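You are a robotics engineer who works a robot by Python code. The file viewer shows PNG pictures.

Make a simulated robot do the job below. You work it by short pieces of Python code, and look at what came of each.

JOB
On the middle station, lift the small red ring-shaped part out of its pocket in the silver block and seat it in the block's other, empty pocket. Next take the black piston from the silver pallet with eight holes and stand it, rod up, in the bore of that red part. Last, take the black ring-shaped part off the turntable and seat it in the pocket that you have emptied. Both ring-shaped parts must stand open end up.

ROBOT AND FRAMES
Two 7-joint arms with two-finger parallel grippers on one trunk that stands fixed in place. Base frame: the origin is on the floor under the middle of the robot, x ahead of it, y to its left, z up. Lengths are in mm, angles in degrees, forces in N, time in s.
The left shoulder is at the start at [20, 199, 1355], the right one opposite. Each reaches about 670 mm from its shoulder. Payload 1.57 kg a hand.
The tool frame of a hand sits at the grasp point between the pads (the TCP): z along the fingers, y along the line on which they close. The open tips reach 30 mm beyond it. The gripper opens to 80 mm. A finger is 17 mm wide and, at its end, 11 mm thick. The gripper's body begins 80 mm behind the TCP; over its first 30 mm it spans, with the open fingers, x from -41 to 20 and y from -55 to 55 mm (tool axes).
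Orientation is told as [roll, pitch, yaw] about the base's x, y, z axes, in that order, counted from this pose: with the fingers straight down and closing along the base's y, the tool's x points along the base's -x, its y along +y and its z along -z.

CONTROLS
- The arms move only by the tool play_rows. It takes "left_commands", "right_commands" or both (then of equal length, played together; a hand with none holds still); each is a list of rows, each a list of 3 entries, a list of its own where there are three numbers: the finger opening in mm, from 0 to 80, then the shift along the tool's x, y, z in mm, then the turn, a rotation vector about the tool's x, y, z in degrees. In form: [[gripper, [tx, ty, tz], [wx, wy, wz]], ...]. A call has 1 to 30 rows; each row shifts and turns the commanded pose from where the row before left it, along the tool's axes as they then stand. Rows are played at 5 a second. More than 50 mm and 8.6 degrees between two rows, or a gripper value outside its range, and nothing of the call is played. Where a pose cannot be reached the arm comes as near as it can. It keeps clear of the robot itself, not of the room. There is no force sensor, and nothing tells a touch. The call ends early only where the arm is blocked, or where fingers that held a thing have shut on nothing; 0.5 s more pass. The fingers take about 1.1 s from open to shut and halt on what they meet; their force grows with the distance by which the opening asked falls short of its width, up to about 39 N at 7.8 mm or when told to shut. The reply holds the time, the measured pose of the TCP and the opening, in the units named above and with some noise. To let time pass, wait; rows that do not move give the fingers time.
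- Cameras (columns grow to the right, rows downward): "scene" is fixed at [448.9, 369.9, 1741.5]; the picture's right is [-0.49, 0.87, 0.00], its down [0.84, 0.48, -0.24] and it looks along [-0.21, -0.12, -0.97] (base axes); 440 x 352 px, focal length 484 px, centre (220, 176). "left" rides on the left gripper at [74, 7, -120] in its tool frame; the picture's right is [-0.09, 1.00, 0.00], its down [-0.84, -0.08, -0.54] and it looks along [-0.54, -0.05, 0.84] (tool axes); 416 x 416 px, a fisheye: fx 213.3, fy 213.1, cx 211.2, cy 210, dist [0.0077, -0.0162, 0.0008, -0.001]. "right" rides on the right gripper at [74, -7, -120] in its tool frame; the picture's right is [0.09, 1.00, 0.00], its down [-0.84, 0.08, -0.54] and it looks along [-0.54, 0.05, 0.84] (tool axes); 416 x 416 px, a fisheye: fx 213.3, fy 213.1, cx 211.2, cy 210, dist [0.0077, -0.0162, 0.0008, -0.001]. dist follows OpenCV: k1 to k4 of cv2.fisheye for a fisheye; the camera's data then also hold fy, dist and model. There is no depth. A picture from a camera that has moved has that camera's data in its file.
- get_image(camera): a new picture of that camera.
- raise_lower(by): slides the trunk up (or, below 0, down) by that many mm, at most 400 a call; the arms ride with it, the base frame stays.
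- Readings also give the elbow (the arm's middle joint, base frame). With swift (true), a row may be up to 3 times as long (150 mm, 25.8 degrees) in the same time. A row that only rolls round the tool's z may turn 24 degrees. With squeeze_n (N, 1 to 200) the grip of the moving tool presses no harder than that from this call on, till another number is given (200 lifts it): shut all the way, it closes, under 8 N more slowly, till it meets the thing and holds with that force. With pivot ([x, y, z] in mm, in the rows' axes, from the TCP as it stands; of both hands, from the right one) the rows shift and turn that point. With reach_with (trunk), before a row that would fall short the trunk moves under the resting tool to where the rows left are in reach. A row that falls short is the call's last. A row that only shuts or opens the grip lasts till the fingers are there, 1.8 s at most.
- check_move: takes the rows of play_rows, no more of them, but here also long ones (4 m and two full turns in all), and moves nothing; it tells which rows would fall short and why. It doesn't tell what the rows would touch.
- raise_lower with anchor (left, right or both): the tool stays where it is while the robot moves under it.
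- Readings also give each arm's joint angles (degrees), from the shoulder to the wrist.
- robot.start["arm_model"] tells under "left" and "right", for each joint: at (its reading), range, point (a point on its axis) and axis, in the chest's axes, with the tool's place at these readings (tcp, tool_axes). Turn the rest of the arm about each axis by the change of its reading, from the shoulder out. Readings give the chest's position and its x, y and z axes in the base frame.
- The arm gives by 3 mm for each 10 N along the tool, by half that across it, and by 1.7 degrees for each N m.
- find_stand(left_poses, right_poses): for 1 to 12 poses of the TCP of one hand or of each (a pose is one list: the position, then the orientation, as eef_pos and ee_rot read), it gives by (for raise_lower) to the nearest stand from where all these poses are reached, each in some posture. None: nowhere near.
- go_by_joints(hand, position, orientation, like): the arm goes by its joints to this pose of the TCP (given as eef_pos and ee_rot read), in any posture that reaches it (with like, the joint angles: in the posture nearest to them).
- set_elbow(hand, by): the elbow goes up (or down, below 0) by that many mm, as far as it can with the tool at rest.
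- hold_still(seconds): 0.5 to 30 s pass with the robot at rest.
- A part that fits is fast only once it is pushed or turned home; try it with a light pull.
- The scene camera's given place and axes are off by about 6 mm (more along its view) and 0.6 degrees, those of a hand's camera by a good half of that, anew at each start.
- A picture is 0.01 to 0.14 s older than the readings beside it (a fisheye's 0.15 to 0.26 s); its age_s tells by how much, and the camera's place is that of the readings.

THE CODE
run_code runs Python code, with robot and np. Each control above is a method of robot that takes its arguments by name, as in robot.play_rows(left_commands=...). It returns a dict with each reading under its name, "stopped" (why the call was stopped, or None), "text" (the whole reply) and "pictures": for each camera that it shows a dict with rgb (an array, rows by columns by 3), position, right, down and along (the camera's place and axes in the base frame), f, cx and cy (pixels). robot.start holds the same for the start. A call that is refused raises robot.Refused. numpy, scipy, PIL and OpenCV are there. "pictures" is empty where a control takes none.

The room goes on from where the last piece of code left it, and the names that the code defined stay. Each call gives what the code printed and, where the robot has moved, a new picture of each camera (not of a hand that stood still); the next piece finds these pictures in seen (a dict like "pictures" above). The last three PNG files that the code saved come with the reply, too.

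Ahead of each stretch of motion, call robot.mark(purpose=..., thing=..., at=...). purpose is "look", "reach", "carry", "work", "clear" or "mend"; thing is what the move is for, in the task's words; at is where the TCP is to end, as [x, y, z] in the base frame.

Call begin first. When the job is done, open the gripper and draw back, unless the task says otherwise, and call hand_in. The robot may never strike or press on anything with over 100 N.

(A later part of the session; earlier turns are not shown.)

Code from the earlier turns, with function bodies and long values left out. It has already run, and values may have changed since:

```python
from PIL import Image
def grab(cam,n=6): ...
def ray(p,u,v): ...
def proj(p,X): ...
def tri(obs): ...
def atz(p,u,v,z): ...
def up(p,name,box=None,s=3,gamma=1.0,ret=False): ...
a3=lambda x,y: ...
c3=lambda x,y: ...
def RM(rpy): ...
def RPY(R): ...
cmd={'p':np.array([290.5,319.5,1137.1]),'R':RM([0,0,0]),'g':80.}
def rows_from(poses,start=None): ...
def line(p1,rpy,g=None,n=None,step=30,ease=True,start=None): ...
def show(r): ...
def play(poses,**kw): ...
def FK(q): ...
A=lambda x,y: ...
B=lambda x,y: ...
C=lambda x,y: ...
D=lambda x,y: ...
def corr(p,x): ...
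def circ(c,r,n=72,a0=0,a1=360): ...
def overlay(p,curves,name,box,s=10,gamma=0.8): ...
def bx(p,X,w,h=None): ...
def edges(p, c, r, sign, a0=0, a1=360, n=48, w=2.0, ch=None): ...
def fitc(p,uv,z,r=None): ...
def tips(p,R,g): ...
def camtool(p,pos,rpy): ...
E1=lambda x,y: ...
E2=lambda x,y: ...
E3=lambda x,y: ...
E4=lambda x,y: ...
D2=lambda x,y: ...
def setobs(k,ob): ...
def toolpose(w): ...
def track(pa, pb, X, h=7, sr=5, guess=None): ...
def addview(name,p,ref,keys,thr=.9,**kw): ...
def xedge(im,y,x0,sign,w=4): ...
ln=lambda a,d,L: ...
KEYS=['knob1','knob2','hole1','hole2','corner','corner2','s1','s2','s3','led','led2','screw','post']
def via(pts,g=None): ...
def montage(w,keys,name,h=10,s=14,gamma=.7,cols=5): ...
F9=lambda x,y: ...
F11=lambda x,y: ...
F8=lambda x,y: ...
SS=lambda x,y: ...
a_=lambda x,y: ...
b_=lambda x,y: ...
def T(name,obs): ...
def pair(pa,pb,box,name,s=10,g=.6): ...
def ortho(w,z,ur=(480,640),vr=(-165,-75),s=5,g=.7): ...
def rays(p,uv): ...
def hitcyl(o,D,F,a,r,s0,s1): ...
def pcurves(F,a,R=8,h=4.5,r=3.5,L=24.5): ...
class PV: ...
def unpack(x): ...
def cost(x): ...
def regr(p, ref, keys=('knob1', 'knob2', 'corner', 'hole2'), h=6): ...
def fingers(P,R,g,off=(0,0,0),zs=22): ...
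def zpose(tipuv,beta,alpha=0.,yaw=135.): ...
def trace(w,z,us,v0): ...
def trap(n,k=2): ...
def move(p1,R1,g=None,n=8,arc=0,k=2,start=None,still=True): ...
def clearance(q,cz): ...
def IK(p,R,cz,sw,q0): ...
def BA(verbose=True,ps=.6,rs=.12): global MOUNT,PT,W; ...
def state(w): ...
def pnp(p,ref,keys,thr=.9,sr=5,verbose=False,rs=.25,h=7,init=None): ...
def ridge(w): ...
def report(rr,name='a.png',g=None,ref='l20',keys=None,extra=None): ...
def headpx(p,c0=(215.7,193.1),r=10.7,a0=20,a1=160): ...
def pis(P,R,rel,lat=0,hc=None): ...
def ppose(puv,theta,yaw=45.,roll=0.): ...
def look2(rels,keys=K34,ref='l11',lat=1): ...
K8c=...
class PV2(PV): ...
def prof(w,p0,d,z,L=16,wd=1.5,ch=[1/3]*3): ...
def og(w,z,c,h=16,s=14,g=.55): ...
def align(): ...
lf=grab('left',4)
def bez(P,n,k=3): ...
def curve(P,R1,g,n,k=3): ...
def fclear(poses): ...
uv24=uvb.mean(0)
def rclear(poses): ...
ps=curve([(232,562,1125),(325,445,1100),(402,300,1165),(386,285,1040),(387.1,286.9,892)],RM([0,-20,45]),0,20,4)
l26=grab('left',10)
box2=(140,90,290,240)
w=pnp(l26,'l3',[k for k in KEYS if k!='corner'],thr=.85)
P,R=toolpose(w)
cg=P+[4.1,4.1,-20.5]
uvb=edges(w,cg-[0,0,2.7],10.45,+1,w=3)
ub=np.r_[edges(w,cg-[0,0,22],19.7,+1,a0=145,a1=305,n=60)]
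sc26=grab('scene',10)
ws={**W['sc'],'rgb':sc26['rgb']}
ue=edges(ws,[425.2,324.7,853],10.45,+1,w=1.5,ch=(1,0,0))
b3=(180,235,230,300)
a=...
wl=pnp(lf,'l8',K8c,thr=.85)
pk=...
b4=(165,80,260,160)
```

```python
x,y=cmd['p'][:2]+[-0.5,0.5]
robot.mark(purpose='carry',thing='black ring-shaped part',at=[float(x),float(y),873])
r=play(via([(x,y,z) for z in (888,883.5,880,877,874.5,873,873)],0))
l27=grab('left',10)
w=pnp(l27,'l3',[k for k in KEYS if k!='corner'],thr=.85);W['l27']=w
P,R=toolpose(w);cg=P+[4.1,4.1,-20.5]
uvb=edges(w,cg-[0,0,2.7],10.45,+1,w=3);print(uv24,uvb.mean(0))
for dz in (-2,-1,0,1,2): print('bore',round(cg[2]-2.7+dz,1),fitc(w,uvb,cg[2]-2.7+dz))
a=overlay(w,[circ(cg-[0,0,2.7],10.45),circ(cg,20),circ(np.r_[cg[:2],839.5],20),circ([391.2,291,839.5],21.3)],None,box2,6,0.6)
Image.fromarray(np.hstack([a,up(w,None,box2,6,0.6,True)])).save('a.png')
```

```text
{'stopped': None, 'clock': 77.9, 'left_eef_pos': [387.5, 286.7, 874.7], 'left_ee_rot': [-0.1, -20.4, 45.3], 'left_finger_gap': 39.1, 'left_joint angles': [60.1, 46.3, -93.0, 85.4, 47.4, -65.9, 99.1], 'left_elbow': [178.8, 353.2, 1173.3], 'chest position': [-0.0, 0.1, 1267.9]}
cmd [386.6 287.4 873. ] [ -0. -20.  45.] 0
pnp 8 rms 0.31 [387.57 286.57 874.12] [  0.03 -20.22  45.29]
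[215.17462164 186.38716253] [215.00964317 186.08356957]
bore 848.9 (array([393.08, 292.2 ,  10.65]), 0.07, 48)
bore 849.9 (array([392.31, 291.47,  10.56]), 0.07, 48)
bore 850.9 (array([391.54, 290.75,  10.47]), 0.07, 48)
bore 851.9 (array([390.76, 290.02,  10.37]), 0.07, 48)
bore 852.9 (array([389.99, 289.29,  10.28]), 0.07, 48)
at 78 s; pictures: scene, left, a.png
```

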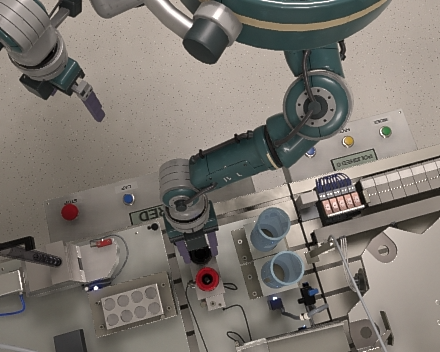

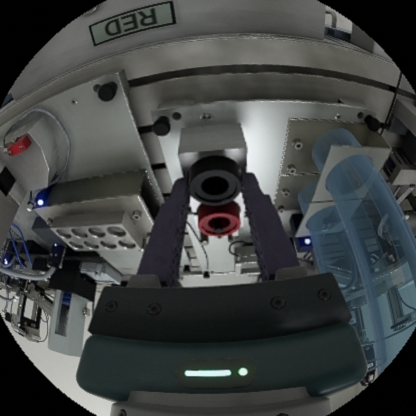

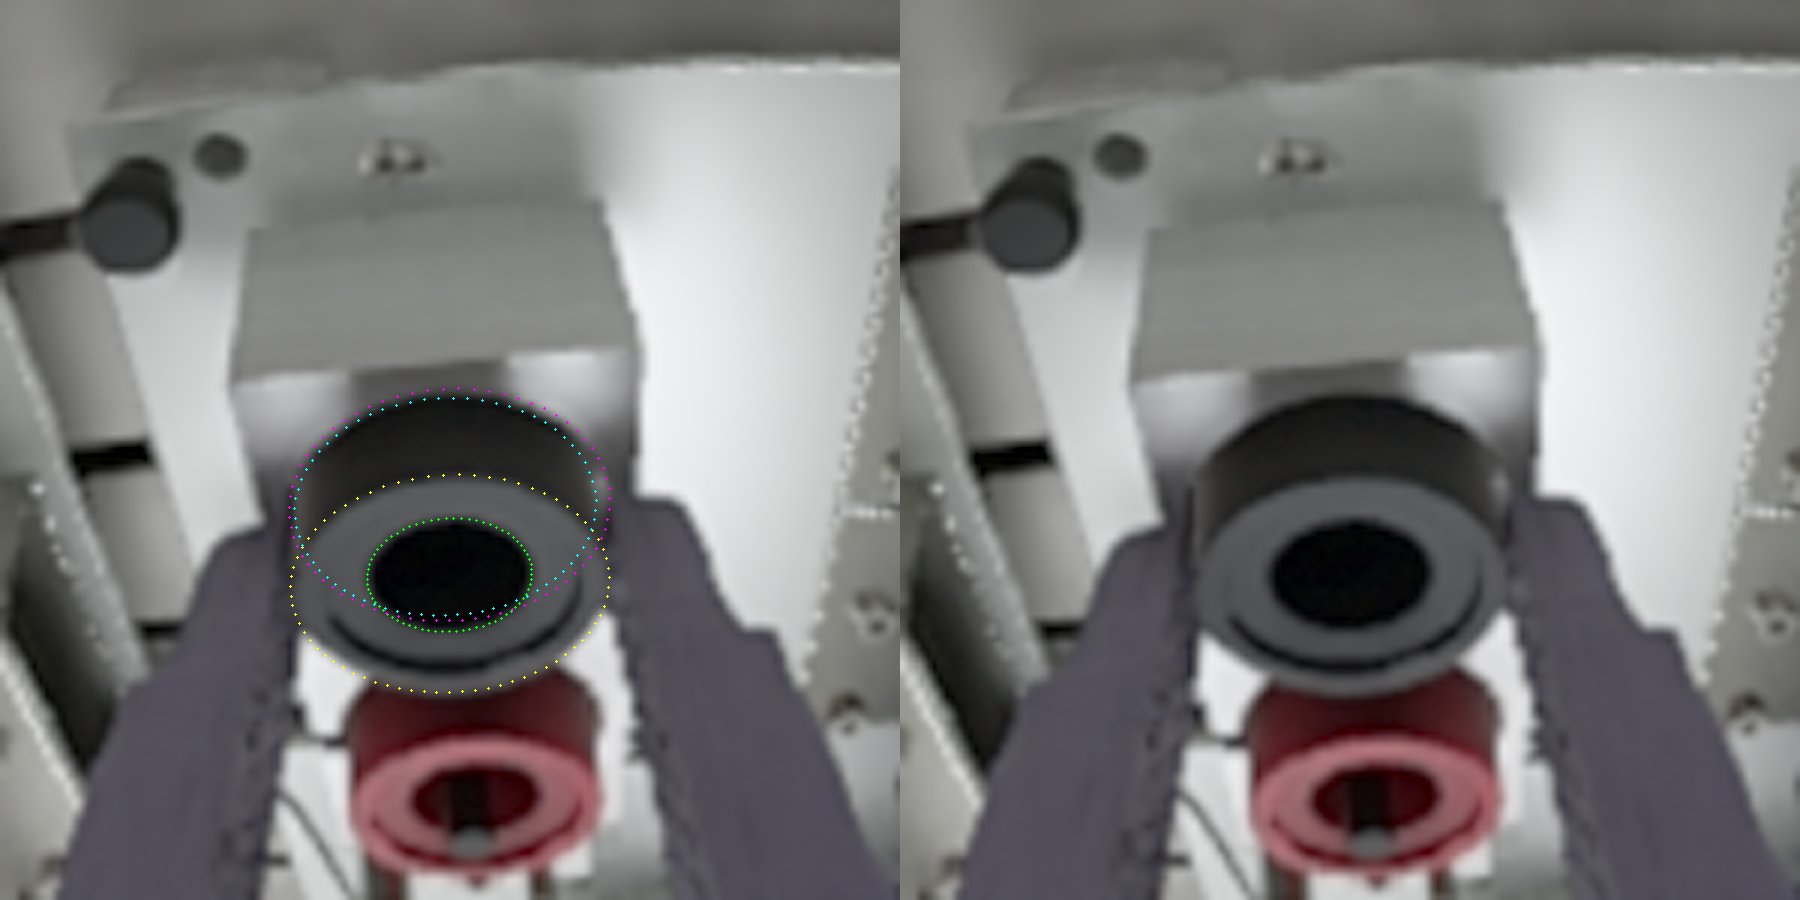

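```python
end=np.array([372,268,975.])
robot.mark(purpose='clear',thing='black ring-shaped part',at=end.tolist())
p0=cmd['p'].copy()
ps=via([p0],50)+curve([p0+[0,0,60],end],cmd['R'],50,7,3)
print([p[0].round(1).tolist() for p in ps],robot.check_move(left_commands=rows_from(ps))['text'])
r=play(ps)
l28=grab('left',10);sc28=grab('scene',10);r28=grab('right',6)
a=up(l28,None,(165,95,260,205),8,0.6,True);b=up(sc28,None,(180,240,228,295),16,0.6,True)
Image.fromarray(np.hstack([a,b])).save('a.png')
Image.fromarray(np.hstack([up(W['sc'],None,None,2,0.8,True),up(sc28,None,None,2,0.8,True)])).save('b.png')
```

```text
[[386.6, 287.4, 873.0], [386.6, 287.3, 879.6], [386.2, 286.8, 892.9], [384.8, 285.0, 912.6], [381.3, 280.4, 938.5], [377.3, 275.1, 957.2], [373.9, 270.6, 969.2], [372.0, 268.0, 975.0], [372.0, 268.0, 975.0]] every row is in reach
{'stopped': None, 'clock': 80.4, 'left_eef_pos': [372.5, 268.9, 974.5], 'left_ee_rot': [-0.1, -20.0, 45.2], 'left_finger_gap': 50.2, 'left_joint angles': [71.9, 54.0, -89.1, 106.7, 55.8, -83.5, 102.0], 'left_elbow': [174.9, 375.4, 1216.6], 'chest position': [0.3, -0.1, 1267.6]}
cmd [372. 268. 975.] [ -0. -20.  45.] 50
at 80 s; pictures: scene, left, a.png, b.png
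```

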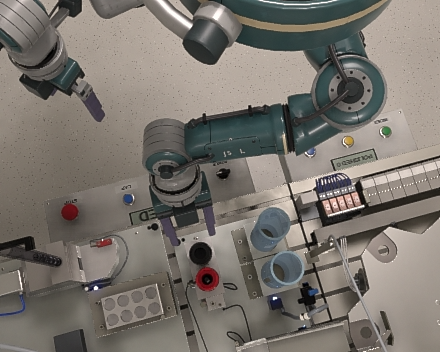

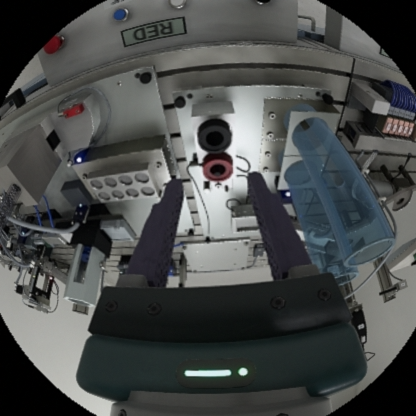

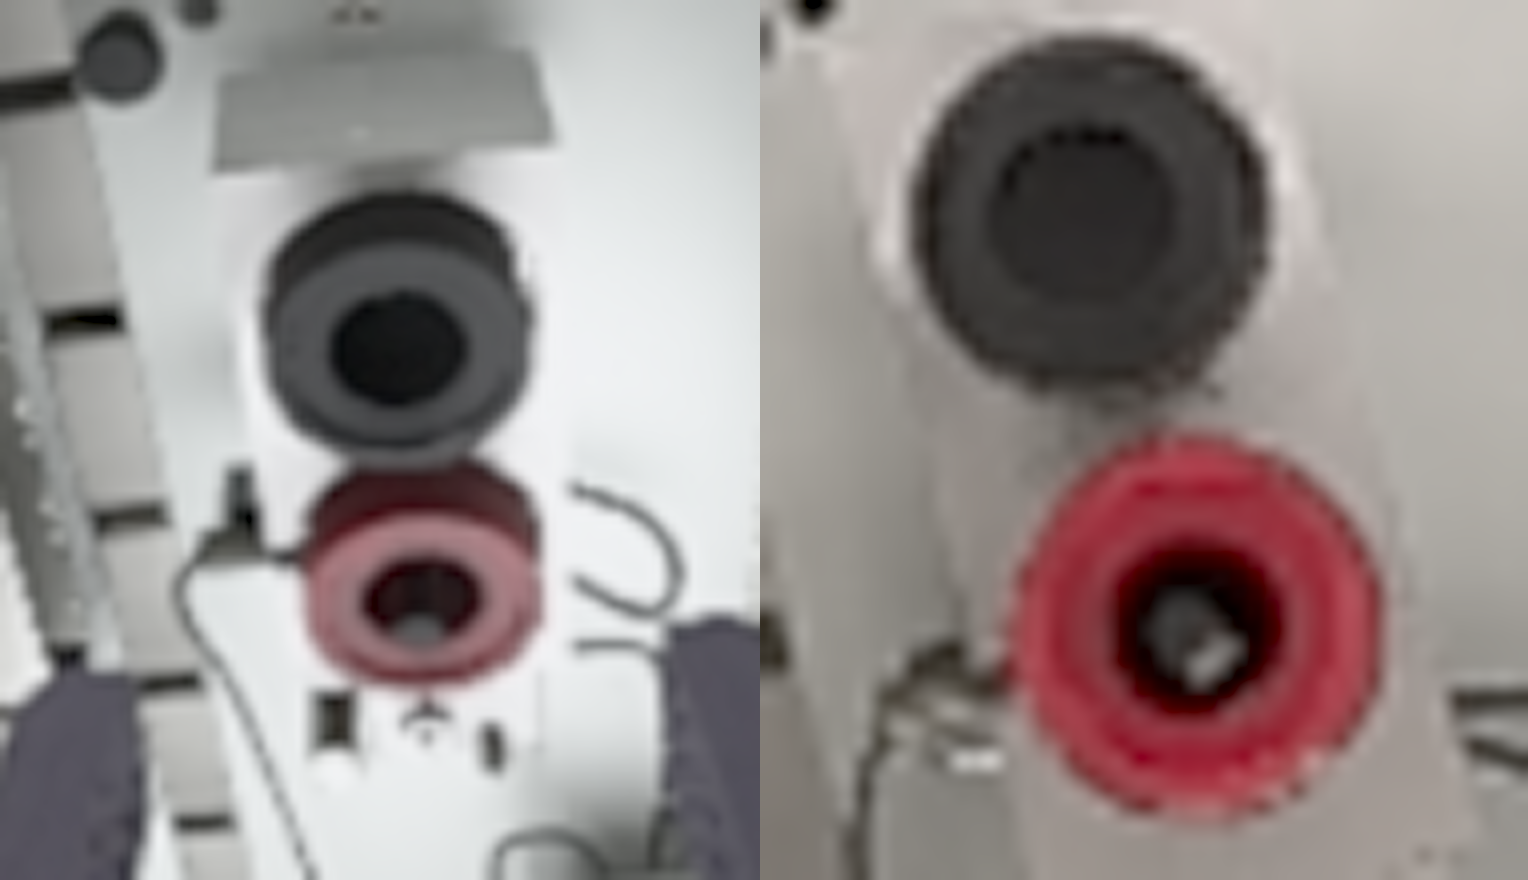

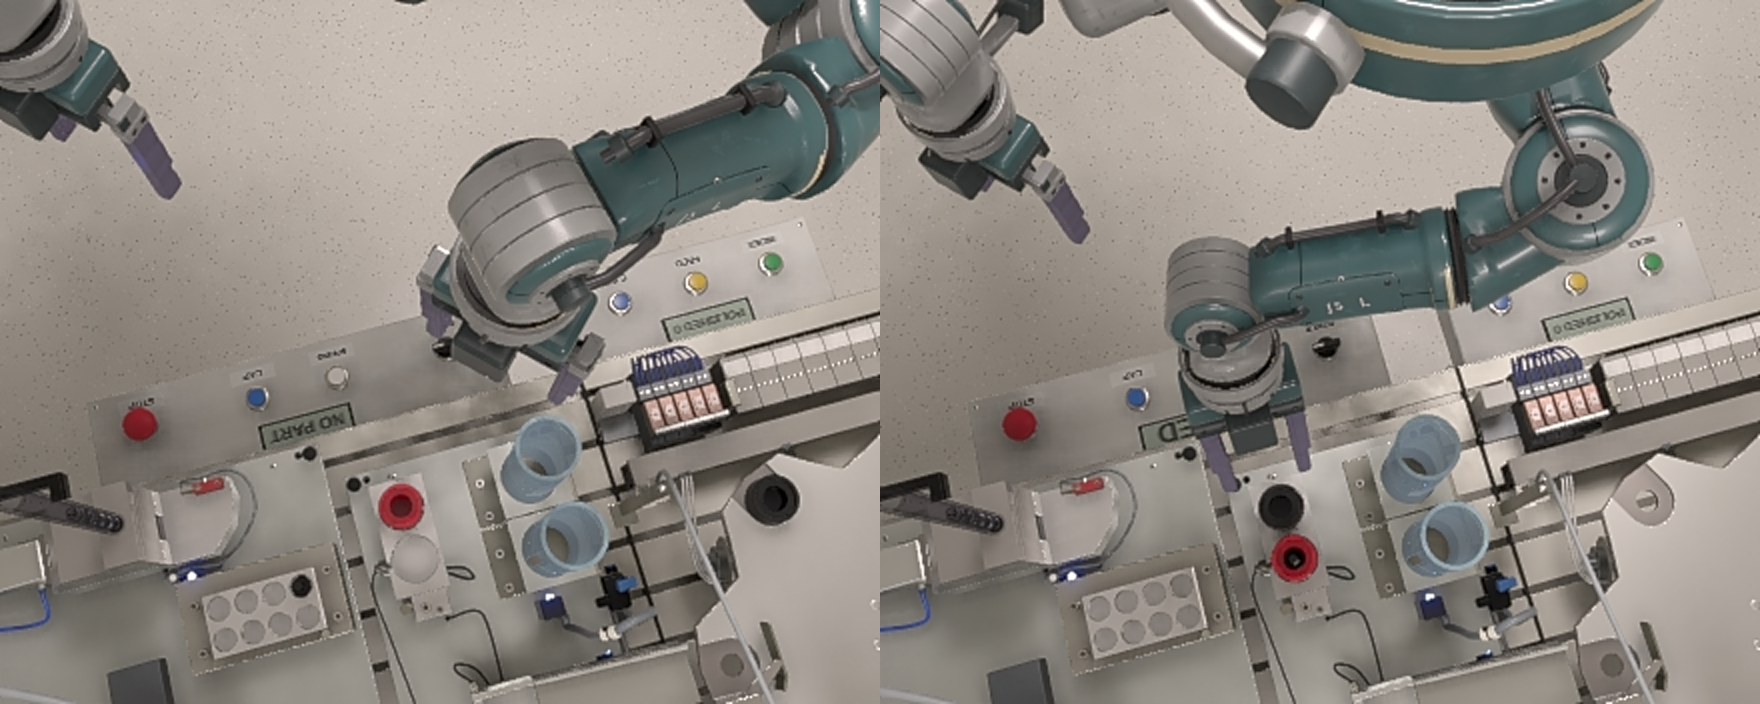

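```python
ws={**W['sc'],'rgb':sc28['rgb']}
w=pnp(l28,'l2',[k for k in KEYS if k not in('corner','bore')],thr=.8,verbose=True)
ub=edges(w,[391.4,290.8,850.7],10.45,+1,w=2.5);us=edges(ws,[391.4,290.8,850.7],10.45,+1,w=1.5)
ur=edges(w,[425.2,324.7,853],10.45,+1,w=2.5,ch=(1,0,0));ur2=edges(ws,[425.2,324.7,853],10.45,+1,w=1.5,ch=(1,0,0))
for z in (849,851,853,855): print(z,'black',fitc(w,ub,z)[0],fitc(ws,us,z)[0],'red',fitc(w,ur,z)[0],fitc(ws,ur2,z)[0])
w7=W['l27'];b5=(195,195,245,240)
tip=atz(w7,140+473/6,90+840/6,861);print('tip',tip,atz(ws,180+(1190-760)/16,240+632/16,861))
a=overlay(w7,[circ(tip,3.2,20),np.array([tip-[0,0,d] for d in range(0,20)])],None,b5,16,0.5)
Image.fromarray(np.hstack([a,up(w7,None,b5,16,0.5,True)])).save('a.png')
```

```text
pnp 11 rms 0.33 [373.33 269.79 972.02] [ -0.17 -20.    45.36]
{'knob1': 0.5, 'knob2': 0.4, 'hole1': 0.2, 'hole2': 0.7, 'corner2': 0.2, 's1': 0.0, 's2': 0.2, 's3': 0.4, 'led': 0.5, 'led2': 0.1, 'post': 1.0}
849 black [392.65 291.95  10.48] [391.99 290.58  10.68] red [428.12 327.78  10.43] [425.45 325.1    9.88]
851 black [391.69 291.02  10.38] [392.12 290.74  10.66] red [426.83 326.51  10.33] [425.5  325.18   9.86]
853 black [390.73 290.09  10.28] [392.24 290.9   10.63] red [425.53 325.24  10.23] [425.54 325.27   9.84]
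855 black [389.77 289.16  10.18] [392.36 291.07  10.61] red [424.24 323.98  10.13] [425.59 325.36   9.81]
tip [425.08012105 323.68082411 861.        ] [426.4962047  325.26551947 861.        ]
at 80 s; pictures: a.png
```

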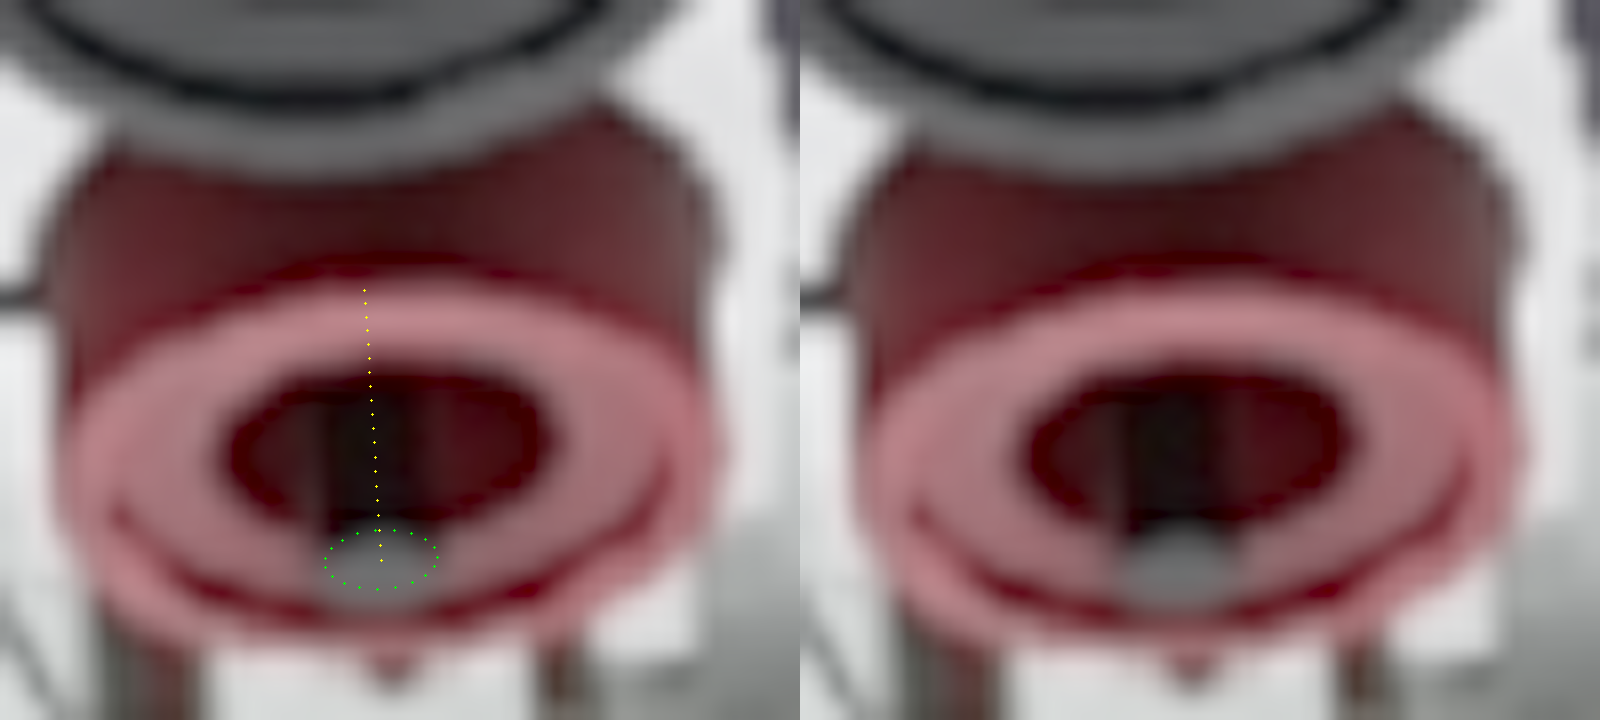

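Request:
hand_in()

```text
Handed in.
```

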